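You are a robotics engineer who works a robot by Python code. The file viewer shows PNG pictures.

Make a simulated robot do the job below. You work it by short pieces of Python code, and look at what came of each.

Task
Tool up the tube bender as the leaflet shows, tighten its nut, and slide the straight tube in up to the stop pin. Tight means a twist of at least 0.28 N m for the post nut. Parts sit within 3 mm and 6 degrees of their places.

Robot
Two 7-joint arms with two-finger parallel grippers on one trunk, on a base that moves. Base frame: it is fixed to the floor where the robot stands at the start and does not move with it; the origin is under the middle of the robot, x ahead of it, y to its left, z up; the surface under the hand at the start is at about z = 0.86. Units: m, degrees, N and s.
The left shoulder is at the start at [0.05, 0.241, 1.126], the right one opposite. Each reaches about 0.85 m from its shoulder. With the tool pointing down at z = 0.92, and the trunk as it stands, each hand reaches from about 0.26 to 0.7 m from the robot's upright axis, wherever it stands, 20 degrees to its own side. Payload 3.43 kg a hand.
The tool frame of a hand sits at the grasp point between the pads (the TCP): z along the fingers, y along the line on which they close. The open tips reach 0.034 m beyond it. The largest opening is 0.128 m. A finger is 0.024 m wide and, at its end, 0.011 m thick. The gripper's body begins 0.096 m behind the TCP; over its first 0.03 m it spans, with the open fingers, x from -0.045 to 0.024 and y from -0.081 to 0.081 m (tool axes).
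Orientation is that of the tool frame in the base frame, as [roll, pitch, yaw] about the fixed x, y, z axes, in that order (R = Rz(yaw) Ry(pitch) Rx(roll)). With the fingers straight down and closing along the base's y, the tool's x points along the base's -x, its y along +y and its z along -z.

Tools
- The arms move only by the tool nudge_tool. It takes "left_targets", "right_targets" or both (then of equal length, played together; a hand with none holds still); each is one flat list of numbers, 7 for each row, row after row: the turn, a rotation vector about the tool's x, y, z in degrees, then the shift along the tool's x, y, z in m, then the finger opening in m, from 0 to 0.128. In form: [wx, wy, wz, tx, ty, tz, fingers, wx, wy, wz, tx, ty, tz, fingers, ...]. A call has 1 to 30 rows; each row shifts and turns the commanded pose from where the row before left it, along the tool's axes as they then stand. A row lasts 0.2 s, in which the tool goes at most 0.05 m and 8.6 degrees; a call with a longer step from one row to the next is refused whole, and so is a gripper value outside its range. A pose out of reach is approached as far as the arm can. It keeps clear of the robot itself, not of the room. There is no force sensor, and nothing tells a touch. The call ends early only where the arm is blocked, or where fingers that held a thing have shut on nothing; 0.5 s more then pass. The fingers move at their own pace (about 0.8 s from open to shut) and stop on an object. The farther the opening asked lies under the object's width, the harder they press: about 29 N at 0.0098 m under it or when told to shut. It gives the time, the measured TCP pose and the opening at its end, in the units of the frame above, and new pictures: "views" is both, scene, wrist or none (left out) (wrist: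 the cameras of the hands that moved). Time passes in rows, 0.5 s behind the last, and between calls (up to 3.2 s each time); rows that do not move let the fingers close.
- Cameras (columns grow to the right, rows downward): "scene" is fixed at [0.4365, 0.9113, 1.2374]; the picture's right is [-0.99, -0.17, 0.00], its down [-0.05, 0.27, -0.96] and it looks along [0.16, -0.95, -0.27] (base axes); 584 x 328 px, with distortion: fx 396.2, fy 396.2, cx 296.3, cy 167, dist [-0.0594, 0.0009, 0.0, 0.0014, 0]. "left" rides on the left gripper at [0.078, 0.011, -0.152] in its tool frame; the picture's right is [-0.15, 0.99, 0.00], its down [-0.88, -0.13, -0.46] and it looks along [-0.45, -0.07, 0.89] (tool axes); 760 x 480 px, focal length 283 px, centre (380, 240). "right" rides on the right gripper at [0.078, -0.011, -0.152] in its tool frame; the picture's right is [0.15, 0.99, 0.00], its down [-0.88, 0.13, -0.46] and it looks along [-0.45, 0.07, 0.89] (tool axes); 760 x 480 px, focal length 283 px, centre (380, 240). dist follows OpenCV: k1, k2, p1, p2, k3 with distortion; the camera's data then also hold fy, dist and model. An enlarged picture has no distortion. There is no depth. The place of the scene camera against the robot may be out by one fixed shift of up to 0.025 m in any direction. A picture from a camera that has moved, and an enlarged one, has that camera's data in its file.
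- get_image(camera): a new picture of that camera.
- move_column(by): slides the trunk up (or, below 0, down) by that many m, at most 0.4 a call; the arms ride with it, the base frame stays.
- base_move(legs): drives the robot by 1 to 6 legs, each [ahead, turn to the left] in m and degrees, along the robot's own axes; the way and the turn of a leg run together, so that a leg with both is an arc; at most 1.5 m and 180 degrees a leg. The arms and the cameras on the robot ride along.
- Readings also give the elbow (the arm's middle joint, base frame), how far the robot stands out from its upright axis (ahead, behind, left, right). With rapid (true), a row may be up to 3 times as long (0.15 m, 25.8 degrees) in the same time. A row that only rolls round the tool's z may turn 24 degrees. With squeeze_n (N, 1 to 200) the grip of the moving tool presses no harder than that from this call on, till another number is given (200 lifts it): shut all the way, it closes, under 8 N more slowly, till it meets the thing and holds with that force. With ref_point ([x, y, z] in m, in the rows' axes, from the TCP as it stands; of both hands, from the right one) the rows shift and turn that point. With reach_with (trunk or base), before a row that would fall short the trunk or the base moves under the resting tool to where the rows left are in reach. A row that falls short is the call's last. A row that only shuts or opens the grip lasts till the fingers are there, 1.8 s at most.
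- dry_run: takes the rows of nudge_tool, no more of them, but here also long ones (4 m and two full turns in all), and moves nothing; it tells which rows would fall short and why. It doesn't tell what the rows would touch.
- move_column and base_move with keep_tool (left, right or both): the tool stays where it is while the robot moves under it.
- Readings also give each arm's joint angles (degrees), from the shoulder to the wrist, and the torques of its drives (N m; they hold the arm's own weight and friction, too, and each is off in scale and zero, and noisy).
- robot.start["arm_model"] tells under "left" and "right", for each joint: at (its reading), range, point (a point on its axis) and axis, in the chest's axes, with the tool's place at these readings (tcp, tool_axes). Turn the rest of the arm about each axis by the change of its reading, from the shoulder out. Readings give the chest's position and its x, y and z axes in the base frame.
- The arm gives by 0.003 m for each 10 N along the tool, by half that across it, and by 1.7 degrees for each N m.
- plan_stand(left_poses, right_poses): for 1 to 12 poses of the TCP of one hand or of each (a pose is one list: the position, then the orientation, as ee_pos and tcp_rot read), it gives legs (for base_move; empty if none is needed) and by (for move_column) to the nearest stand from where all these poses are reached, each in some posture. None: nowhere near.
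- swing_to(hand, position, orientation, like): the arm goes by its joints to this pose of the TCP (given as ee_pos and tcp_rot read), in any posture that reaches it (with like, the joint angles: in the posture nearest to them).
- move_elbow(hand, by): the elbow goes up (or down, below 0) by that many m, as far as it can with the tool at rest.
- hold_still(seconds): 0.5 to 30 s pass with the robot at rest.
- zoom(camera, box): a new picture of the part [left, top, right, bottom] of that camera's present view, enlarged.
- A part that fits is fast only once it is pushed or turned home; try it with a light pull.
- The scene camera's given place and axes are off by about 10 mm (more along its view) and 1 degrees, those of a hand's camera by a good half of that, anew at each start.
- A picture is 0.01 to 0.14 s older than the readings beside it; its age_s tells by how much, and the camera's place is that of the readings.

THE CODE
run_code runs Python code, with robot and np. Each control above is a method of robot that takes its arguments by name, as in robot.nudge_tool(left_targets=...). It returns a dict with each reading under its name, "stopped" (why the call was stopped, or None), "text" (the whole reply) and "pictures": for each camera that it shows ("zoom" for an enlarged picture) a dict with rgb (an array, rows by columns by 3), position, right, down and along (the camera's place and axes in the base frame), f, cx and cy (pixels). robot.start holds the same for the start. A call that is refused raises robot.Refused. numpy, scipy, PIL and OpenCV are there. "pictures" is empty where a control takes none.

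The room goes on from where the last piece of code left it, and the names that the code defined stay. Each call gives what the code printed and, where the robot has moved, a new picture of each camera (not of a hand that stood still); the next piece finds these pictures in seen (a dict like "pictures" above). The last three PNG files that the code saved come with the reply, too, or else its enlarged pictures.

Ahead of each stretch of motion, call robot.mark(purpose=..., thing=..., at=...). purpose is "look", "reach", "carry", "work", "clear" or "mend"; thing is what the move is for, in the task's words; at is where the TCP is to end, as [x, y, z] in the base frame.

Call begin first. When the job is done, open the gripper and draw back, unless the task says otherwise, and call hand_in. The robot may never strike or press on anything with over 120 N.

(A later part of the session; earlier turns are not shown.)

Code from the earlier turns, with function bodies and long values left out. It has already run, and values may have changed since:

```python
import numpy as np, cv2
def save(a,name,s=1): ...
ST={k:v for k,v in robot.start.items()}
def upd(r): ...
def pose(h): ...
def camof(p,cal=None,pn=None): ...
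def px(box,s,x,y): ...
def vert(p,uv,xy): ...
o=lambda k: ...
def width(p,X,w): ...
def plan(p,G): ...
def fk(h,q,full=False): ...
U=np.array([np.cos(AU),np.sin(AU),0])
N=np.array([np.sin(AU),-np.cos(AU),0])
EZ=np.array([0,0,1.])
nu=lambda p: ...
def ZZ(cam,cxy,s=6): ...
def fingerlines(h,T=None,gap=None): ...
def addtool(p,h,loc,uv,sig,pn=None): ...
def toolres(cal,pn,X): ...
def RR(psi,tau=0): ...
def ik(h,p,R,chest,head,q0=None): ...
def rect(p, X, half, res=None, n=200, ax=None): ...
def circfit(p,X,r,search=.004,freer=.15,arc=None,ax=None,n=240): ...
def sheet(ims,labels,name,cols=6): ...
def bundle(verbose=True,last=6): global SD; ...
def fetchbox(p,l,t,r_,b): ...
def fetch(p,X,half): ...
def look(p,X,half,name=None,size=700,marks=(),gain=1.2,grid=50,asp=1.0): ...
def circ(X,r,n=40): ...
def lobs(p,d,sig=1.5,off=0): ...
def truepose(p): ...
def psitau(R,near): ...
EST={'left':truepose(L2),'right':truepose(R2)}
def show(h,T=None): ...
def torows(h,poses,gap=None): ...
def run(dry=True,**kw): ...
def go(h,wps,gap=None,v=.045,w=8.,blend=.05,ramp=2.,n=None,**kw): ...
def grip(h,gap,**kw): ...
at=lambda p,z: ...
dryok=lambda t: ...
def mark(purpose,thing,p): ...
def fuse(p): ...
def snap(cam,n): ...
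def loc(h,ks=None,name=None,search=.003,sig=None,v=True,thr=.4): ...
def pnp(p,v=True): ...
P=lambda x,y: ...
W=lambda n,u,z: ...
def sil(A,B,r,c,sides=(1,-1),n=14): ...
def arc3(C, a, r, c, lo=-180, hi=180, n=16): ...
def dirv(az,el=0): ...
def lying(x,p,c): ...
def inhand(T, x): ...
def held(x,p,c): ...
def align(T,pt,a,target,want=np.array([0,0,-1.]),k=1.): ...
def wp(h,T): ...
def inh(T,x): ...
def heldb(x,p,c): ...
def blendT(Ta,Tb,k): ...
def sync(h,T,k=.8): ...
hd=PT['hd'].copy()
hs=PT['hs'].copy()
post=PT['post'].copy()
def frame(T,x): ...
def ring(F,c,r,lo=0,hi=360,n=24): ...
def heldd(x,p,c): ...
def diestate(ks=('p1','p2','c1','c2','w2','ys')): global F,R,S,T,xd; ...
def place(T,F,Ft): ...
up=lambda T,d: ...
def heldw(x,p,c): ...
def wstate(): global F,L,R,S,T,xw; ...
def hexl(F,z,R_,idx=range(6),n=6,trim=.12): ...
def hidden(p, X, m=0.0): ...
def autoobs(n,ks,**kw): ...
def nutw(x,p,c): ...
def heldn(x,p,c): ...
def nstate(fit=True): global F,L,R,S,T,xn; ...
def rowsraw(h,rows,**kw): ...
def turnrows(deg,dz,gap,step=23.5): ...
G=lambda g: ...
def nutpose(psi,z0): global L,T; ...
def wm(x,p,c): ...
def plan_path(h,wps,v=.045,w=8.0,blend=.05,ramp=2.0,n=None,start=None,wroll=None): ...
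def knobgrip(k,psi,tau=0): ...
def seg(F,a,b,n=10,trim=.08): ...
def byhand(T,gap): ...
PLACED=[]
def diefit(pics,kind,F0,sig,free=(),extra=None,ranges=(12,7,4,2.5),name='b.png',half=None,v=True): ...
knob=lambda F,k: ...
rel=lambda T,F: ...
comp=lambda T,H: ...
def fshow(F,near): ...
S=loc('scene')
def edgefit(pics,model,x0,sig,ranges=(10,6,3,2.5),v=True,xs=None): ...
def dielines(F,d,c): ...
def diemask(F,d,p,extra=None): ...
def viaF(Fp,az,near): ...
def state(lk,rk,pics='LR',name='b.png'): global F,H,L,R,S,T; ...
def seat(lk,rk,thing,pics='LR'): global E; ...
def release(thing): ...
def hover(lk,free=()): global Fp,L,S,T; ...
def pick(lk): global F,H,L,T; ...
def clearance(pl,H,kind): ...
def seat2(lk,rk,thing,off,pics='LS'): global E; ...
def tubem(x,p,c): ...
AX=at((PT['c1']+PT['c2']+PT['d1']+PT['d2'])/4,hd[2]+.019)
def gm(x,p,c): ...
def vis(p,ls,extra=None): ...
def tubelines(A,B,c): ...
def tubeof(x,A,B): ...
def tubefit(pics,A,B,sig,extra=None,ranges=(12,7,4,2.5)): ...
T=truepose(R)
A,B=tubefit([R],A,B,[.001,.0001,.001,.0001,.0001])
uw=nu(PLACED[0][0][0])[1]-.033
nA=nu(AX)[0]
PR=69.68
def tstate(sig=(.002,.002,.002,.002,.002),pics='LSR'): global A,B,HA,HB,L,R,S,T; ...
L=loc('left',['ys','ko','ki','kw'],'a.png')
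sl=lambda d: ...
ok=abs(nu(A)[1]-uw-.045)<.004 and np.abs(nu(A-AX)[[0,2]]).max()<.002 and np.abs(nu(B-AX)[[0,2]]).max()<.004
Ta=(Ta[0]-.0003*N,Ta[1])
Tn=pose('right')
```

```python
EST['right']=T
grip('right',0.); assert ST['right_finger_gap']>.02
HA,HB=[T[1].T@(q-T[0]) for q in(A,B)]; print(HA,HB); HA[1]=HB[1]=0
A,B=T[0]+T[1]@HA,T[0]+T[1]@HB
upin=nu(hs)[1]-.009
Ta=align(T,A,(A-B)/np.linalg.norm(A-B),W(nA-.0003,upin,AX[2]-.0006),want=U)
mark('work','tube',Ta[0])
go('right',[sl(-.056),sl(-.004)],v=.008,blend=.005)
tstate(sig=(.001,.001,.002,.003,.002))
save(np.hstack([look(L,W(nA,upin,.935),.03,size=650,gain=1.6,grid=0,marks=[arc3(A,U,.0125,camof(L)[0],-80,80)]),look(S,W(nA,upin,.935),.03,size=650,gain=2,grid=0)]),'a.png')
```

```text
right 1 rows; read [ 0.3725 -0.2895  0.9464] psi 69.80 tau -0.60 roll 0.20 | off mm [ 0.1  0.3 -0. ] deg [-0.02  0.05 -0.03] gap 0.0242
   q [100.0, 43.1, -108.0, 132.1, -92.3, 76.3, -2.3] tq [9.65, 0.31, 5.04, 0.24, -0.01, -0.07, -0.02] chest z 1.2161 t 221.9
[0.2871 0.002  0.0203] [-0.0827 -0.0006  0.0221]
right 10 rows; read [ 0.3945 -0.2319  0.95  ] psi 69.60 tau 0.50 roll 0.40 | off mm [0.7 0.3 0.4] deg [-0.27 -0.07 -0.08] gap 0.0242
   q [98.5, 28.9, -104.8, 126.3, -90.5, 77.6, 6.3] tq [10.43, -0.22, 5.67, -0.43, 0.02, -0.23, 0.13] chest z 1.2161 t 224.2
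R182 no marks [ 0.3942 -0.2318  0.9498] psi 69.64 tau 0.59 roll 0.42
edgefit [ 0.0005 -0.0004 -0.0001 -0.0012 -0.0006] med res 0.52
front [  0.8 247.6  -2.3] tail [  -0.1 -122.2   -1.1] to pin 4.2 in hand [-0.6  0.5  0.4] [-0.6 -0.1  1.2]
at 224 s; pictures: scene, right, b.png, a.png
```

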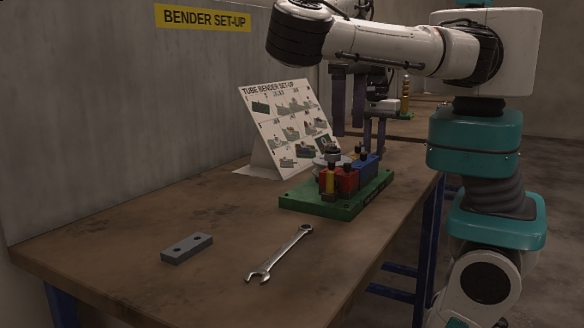

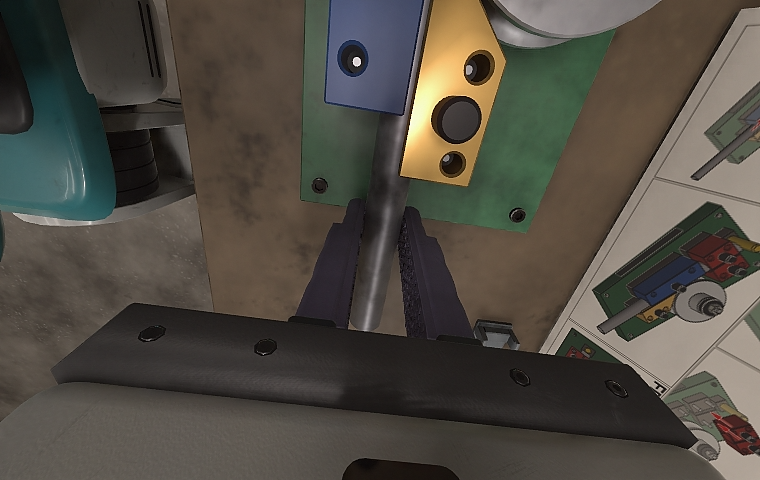

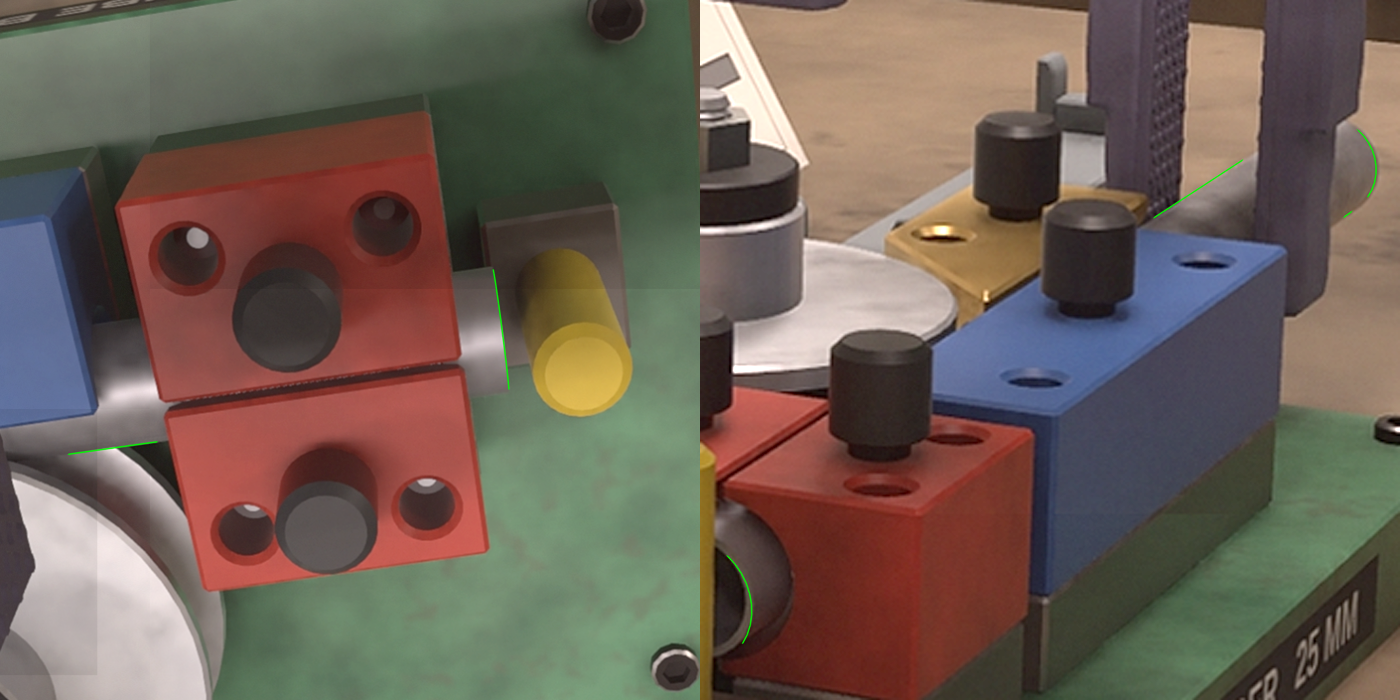

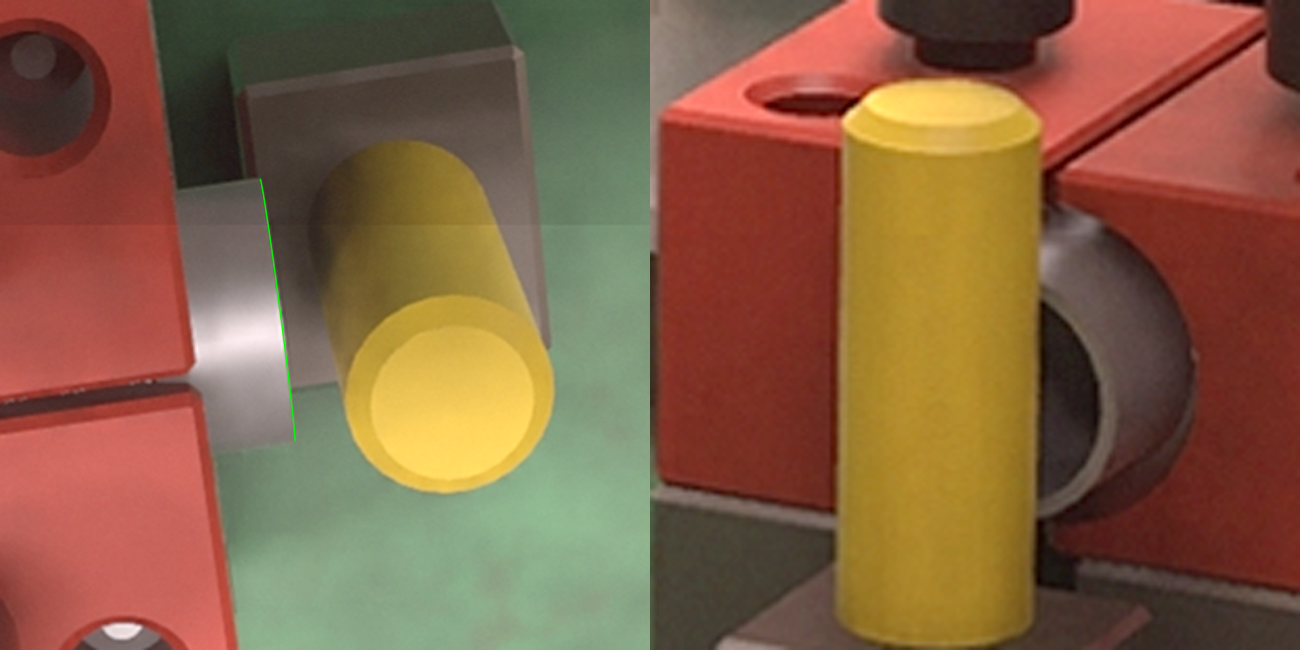

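```python
go('right',[sl(.0014)],v=.002,ramp=1)
tstate(sig=(.001,.001,.002,.003,.002))
save(np.hstack([look(L,W(nA,upin,.935),.03,size=650,gain=1.6,grid=0),look(S,W(nA,upin,.935),.03,size=650,gain=2,grid=0)]),'a.png')
```

```text
right 4 rows; read [ 0.3963 -0.228   0.9499] psi 69.60 tau 0.50 roll 0.30 | off mm [ 0.7 -0.9  0.3] deg [-0.23  0.02 -0.08] gap 0.0242
   q [98.4, 27.8, -104.6, 125.5, -90.4, 77.7, 6.6] tq [11.07, -0.4, 6.19, -0.02, -0.07, -0.55, 0.17] chest z 1.2153 t 225.0
R185 no marks [ 0.3969 -0.2284  0.9498] psi 69.60 tau 0.56 roll 0.33
drop ys 6.99464649069222
edgefit [ 0.0001 -0.      0.0003 -0.0028  0.0003] med res 0.39
front [  1.9 252.7  -1.8] tail [   1.5 -117.1   -2.7] to pin -0.8 in hand [0.3 0.1 0. ] [0.3 0.2 2.8]
at 225 s; pictures: scene, right, b.png, a.png
```

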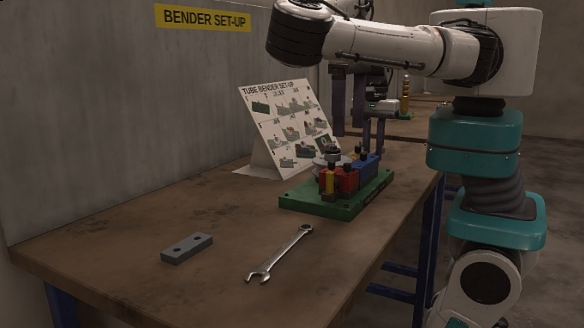

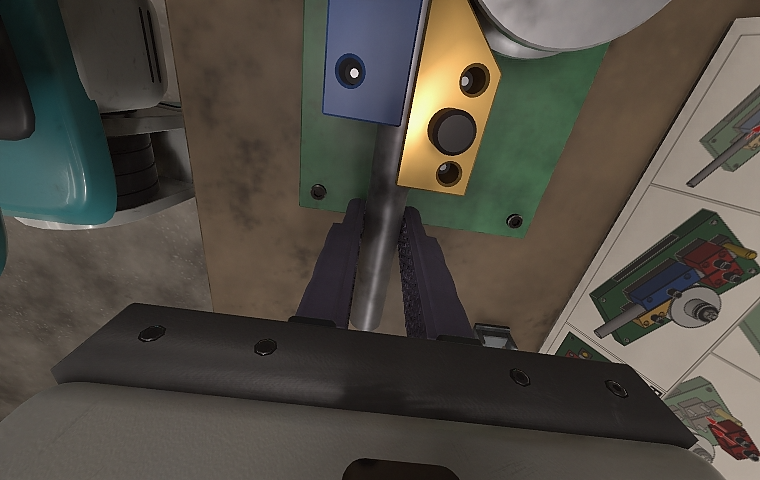

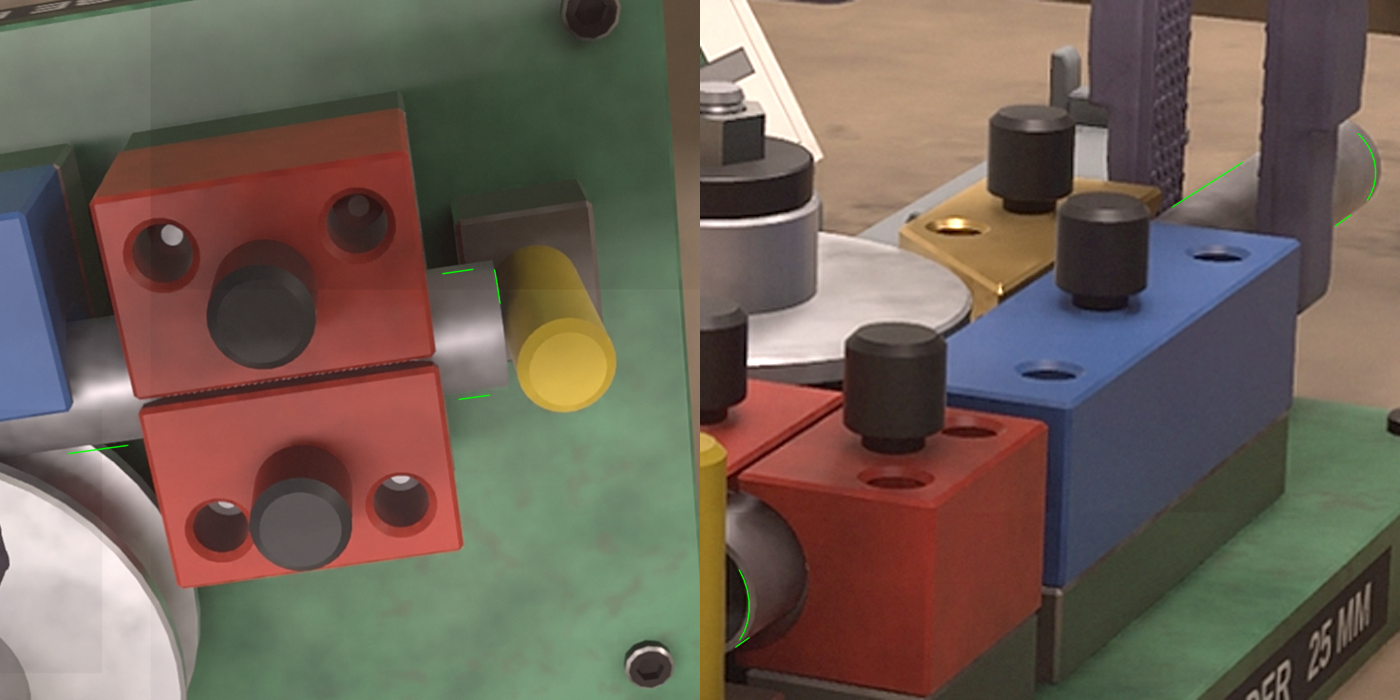

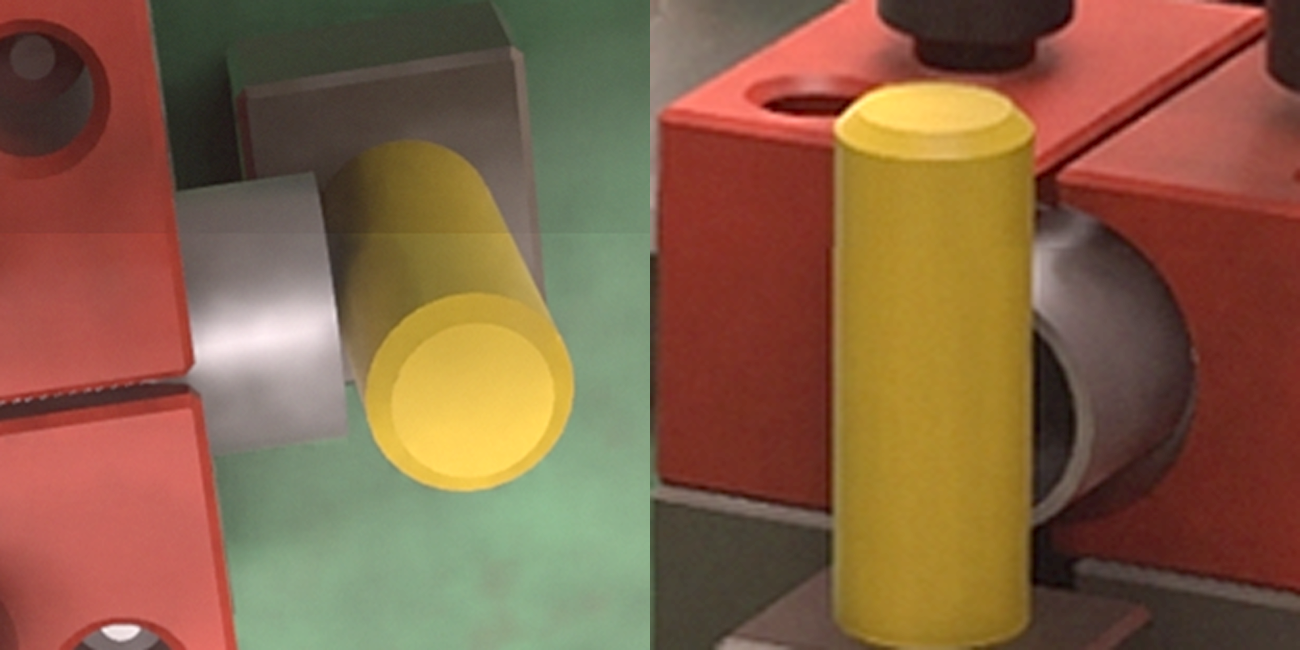

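```python
p0=EST['right'][0]; pe=at(p0,1.10)-.03*U
mark('clear','tube',pe)
grip('right',.05)
pl=plan_path('right',[(at(p0,1.0)-.003*U,PR,0),(pe,PR,0)],v=.035)
run(right=(pl,[.05]*3+[.10]*(len(pl)-3)))
upd(robot.hold_still(seconds=1.0))
L=loc('left',['ko','ki','kw'],None); R=loc('right',['kw','post'],None); S=loc('scene'); T=truepose(R)
keep=PLACED[:]
for i,(nm,kind) in enumerate((('wiper','w'),('inner clamp','r'),('outer clamp','r'),('pressure','b'))):
    Fd=keep[i][0]; PLACED[:]=[q for j,q in enumerate(keep) if j!=i]
    Fi,_=diefit([L,S],kind,Fd,[.0007,.0007,.0007,.5,.5,1],ranges=(6,4,3),extra=byhand(T,.1),name=None,v=False); PLACED[:]=keep
    print(nm,np.round(nu(Fi[0]-Fd[0])*1e3,1),fshow(Fi,180))
def pm(x,p,c): return [ring((x,RR(0)),[0,0,0],.007)] if p['cam']=='left' else sil(x-[0,0,.004],x-[0,0,.012],.009,c,n=5)+[arc3(x,EZ,.007,c,110,250)]
xp=edgefit([L,S],pm,hs+W(0,.001,.05),[.001]*3,ranges=(8,4,3),v=False); print('stop pin top',np.round(nu(xp-hs)*1e3,1))
def dm(x,p,c): return [arc3(x,EZ,.0529,c,-150,-110,10),arc3(x,EZ,.0529,c,110,150,10)]
xd_=edgefit([S],dm,at(post,hd[2]+.038),[.0005,.0005,.001],ranges=(8,4),v=False); print('bend die face',np.round(nu(xd_-at(post,hd[2]+.038))*1e3,1))
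A,B=tubefit([L,S,R],W(nA,upin+.0005,AX[2]-.001),W(nA,upin-.3692,AX[2]-.001),(.001,.001,.001,.001,.001),extra=byhand(T,.1),ranges=(7,4,3))
print('tube front',np.round(nu(A-W(nA,upin,AX[2]))*1e3,1),'tail',np.round(nu(B-W(nA,upin-.37,AX[2]))*1e3,1))
look(S,W(.46,.08,.93),.10,'a.png',size=650,asp=1.7,gain=1.8,grid=0)
look(L,W(.47,.07,.94),.10,'b.png',size=650,asp=2,gain=1.3,grid=0)
look(L,W(nA,upin,.935),.03,'c.png',size=500,gain=1.6,grid=0)
```

```text
right 1 rows; read [ 0.3957 -0.226   0.9483] psi 69.60 tau 0.50 roll 0.30 | off mm [ 0.1  1.1 -1.3] deg [-0.23  0.02 -0.08] gap 0.0502
   q [98.3, 27.6, -104.5, 125.5, -90.4, 77.7, 6.8] tq [11.19, 0.56, 5.29, 0.27, -0.08, 0.0, 0.03] chest z 1.2153 t 225.8
right 7 rows; read [ 0.3859 -0.2534  1.0988] psi 69.60 tau 0.10 roll -0.00 | off mm [ 0.7  1.8 -1.2] deg [-0.09  0.03 -0.08] gap 0.0997
   q [114.3, 35.9, -90.4, 124.1, -66.0, 90.4, -2.0] tq [9.52, -0.64, 4.97, -2.35, -0.08, -0.03, 0.03] chest z 1.2157 t 227.8
L188 [0.4599 0.0323 1.0829] psi 159.60 tau 0.16 roll -0.13 | pn [-0.2  0.   0.1] [-0.    0.01 -0.03] {'ko': 0.8, 'ki': 0.3, 'kw': 0.9}
R189 [ 0.3863 -0.2541  1.0987] psi 69.57 tau 0.04 roll 0.05 | pn [ 0.4 -0.5  0. ] [-0.02 -0.02 -0.02] {'kw': 0.2}
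wiper [0.5 0.  0.2] az 69.69 tilt(n,u) [-0.16  0.28]
inner clamp [-0.5 -0.3  0.1] az 69.87 tilt(n,u) [ 0.57 -0.13]
outer clamp [-0.5 -0.4  0.2] az 249.98 tilt(n,u) [ 0.02 -0.06]
pressure [-0.2 -0.4  0.1] az 249.93 tilt(n,u) [-0.09  0.05]
stop pin top [ 0.9  0.8 49.9]
bend die face [0.2 0.1 0.2]
edgefit [ 0.0004  0.0002  0.0008 -0.0007  0.0005] med res 0.39
tube front [ 0.4  1.  -0.8] tail [ 0.8  1.3 -1.7]
at 229 s; pictures: scene, right, a.png, b.png, c.png
```

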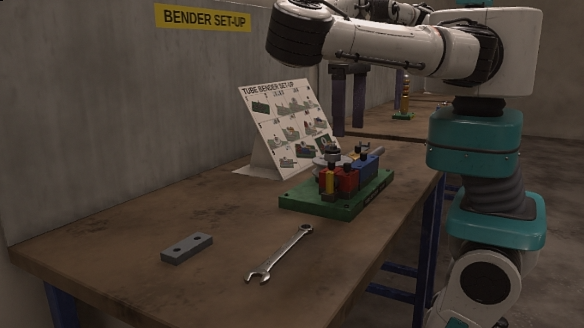

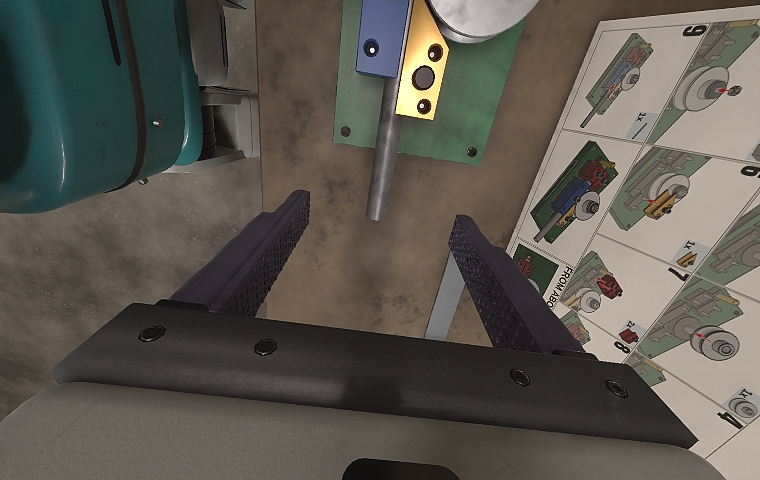

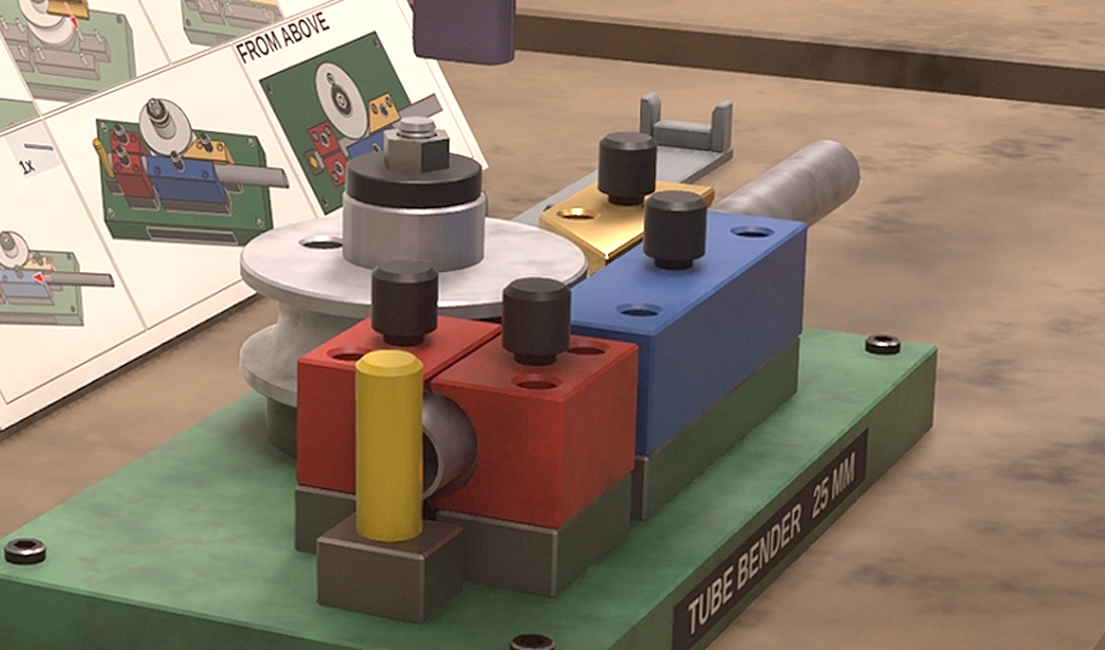

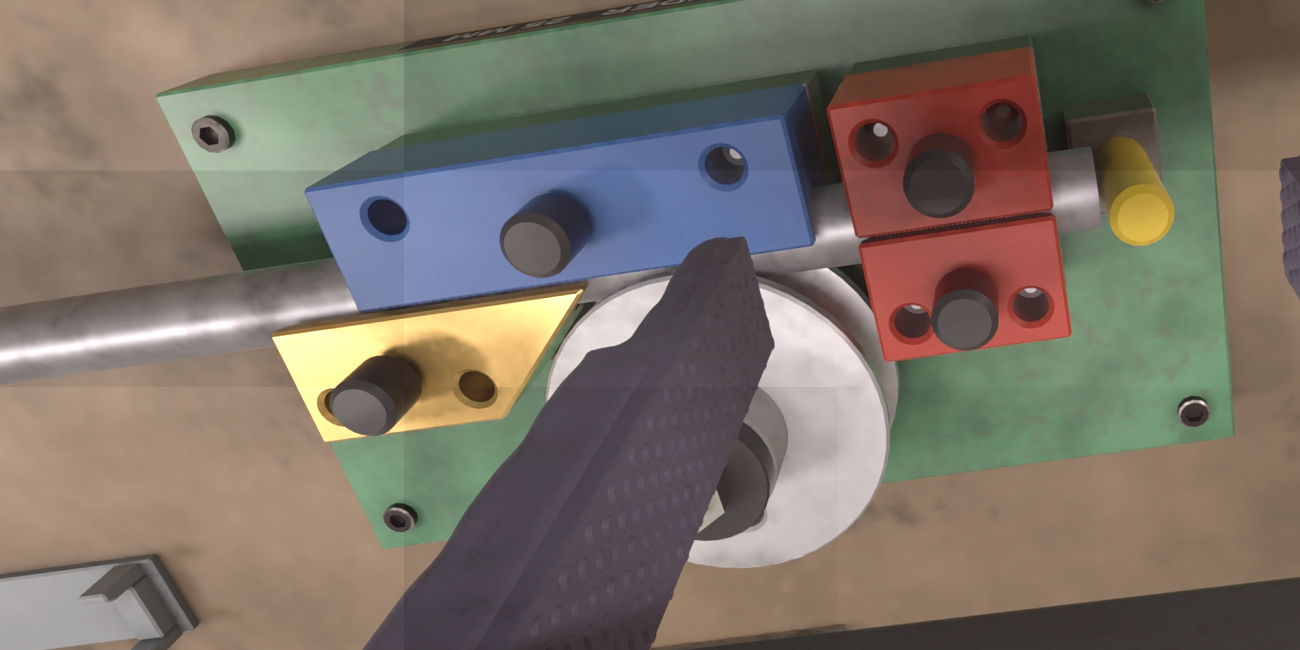

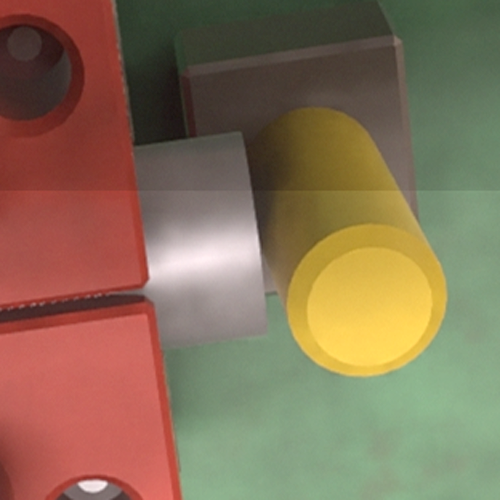

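Request:
hand_in()

```text
Handed in.
```

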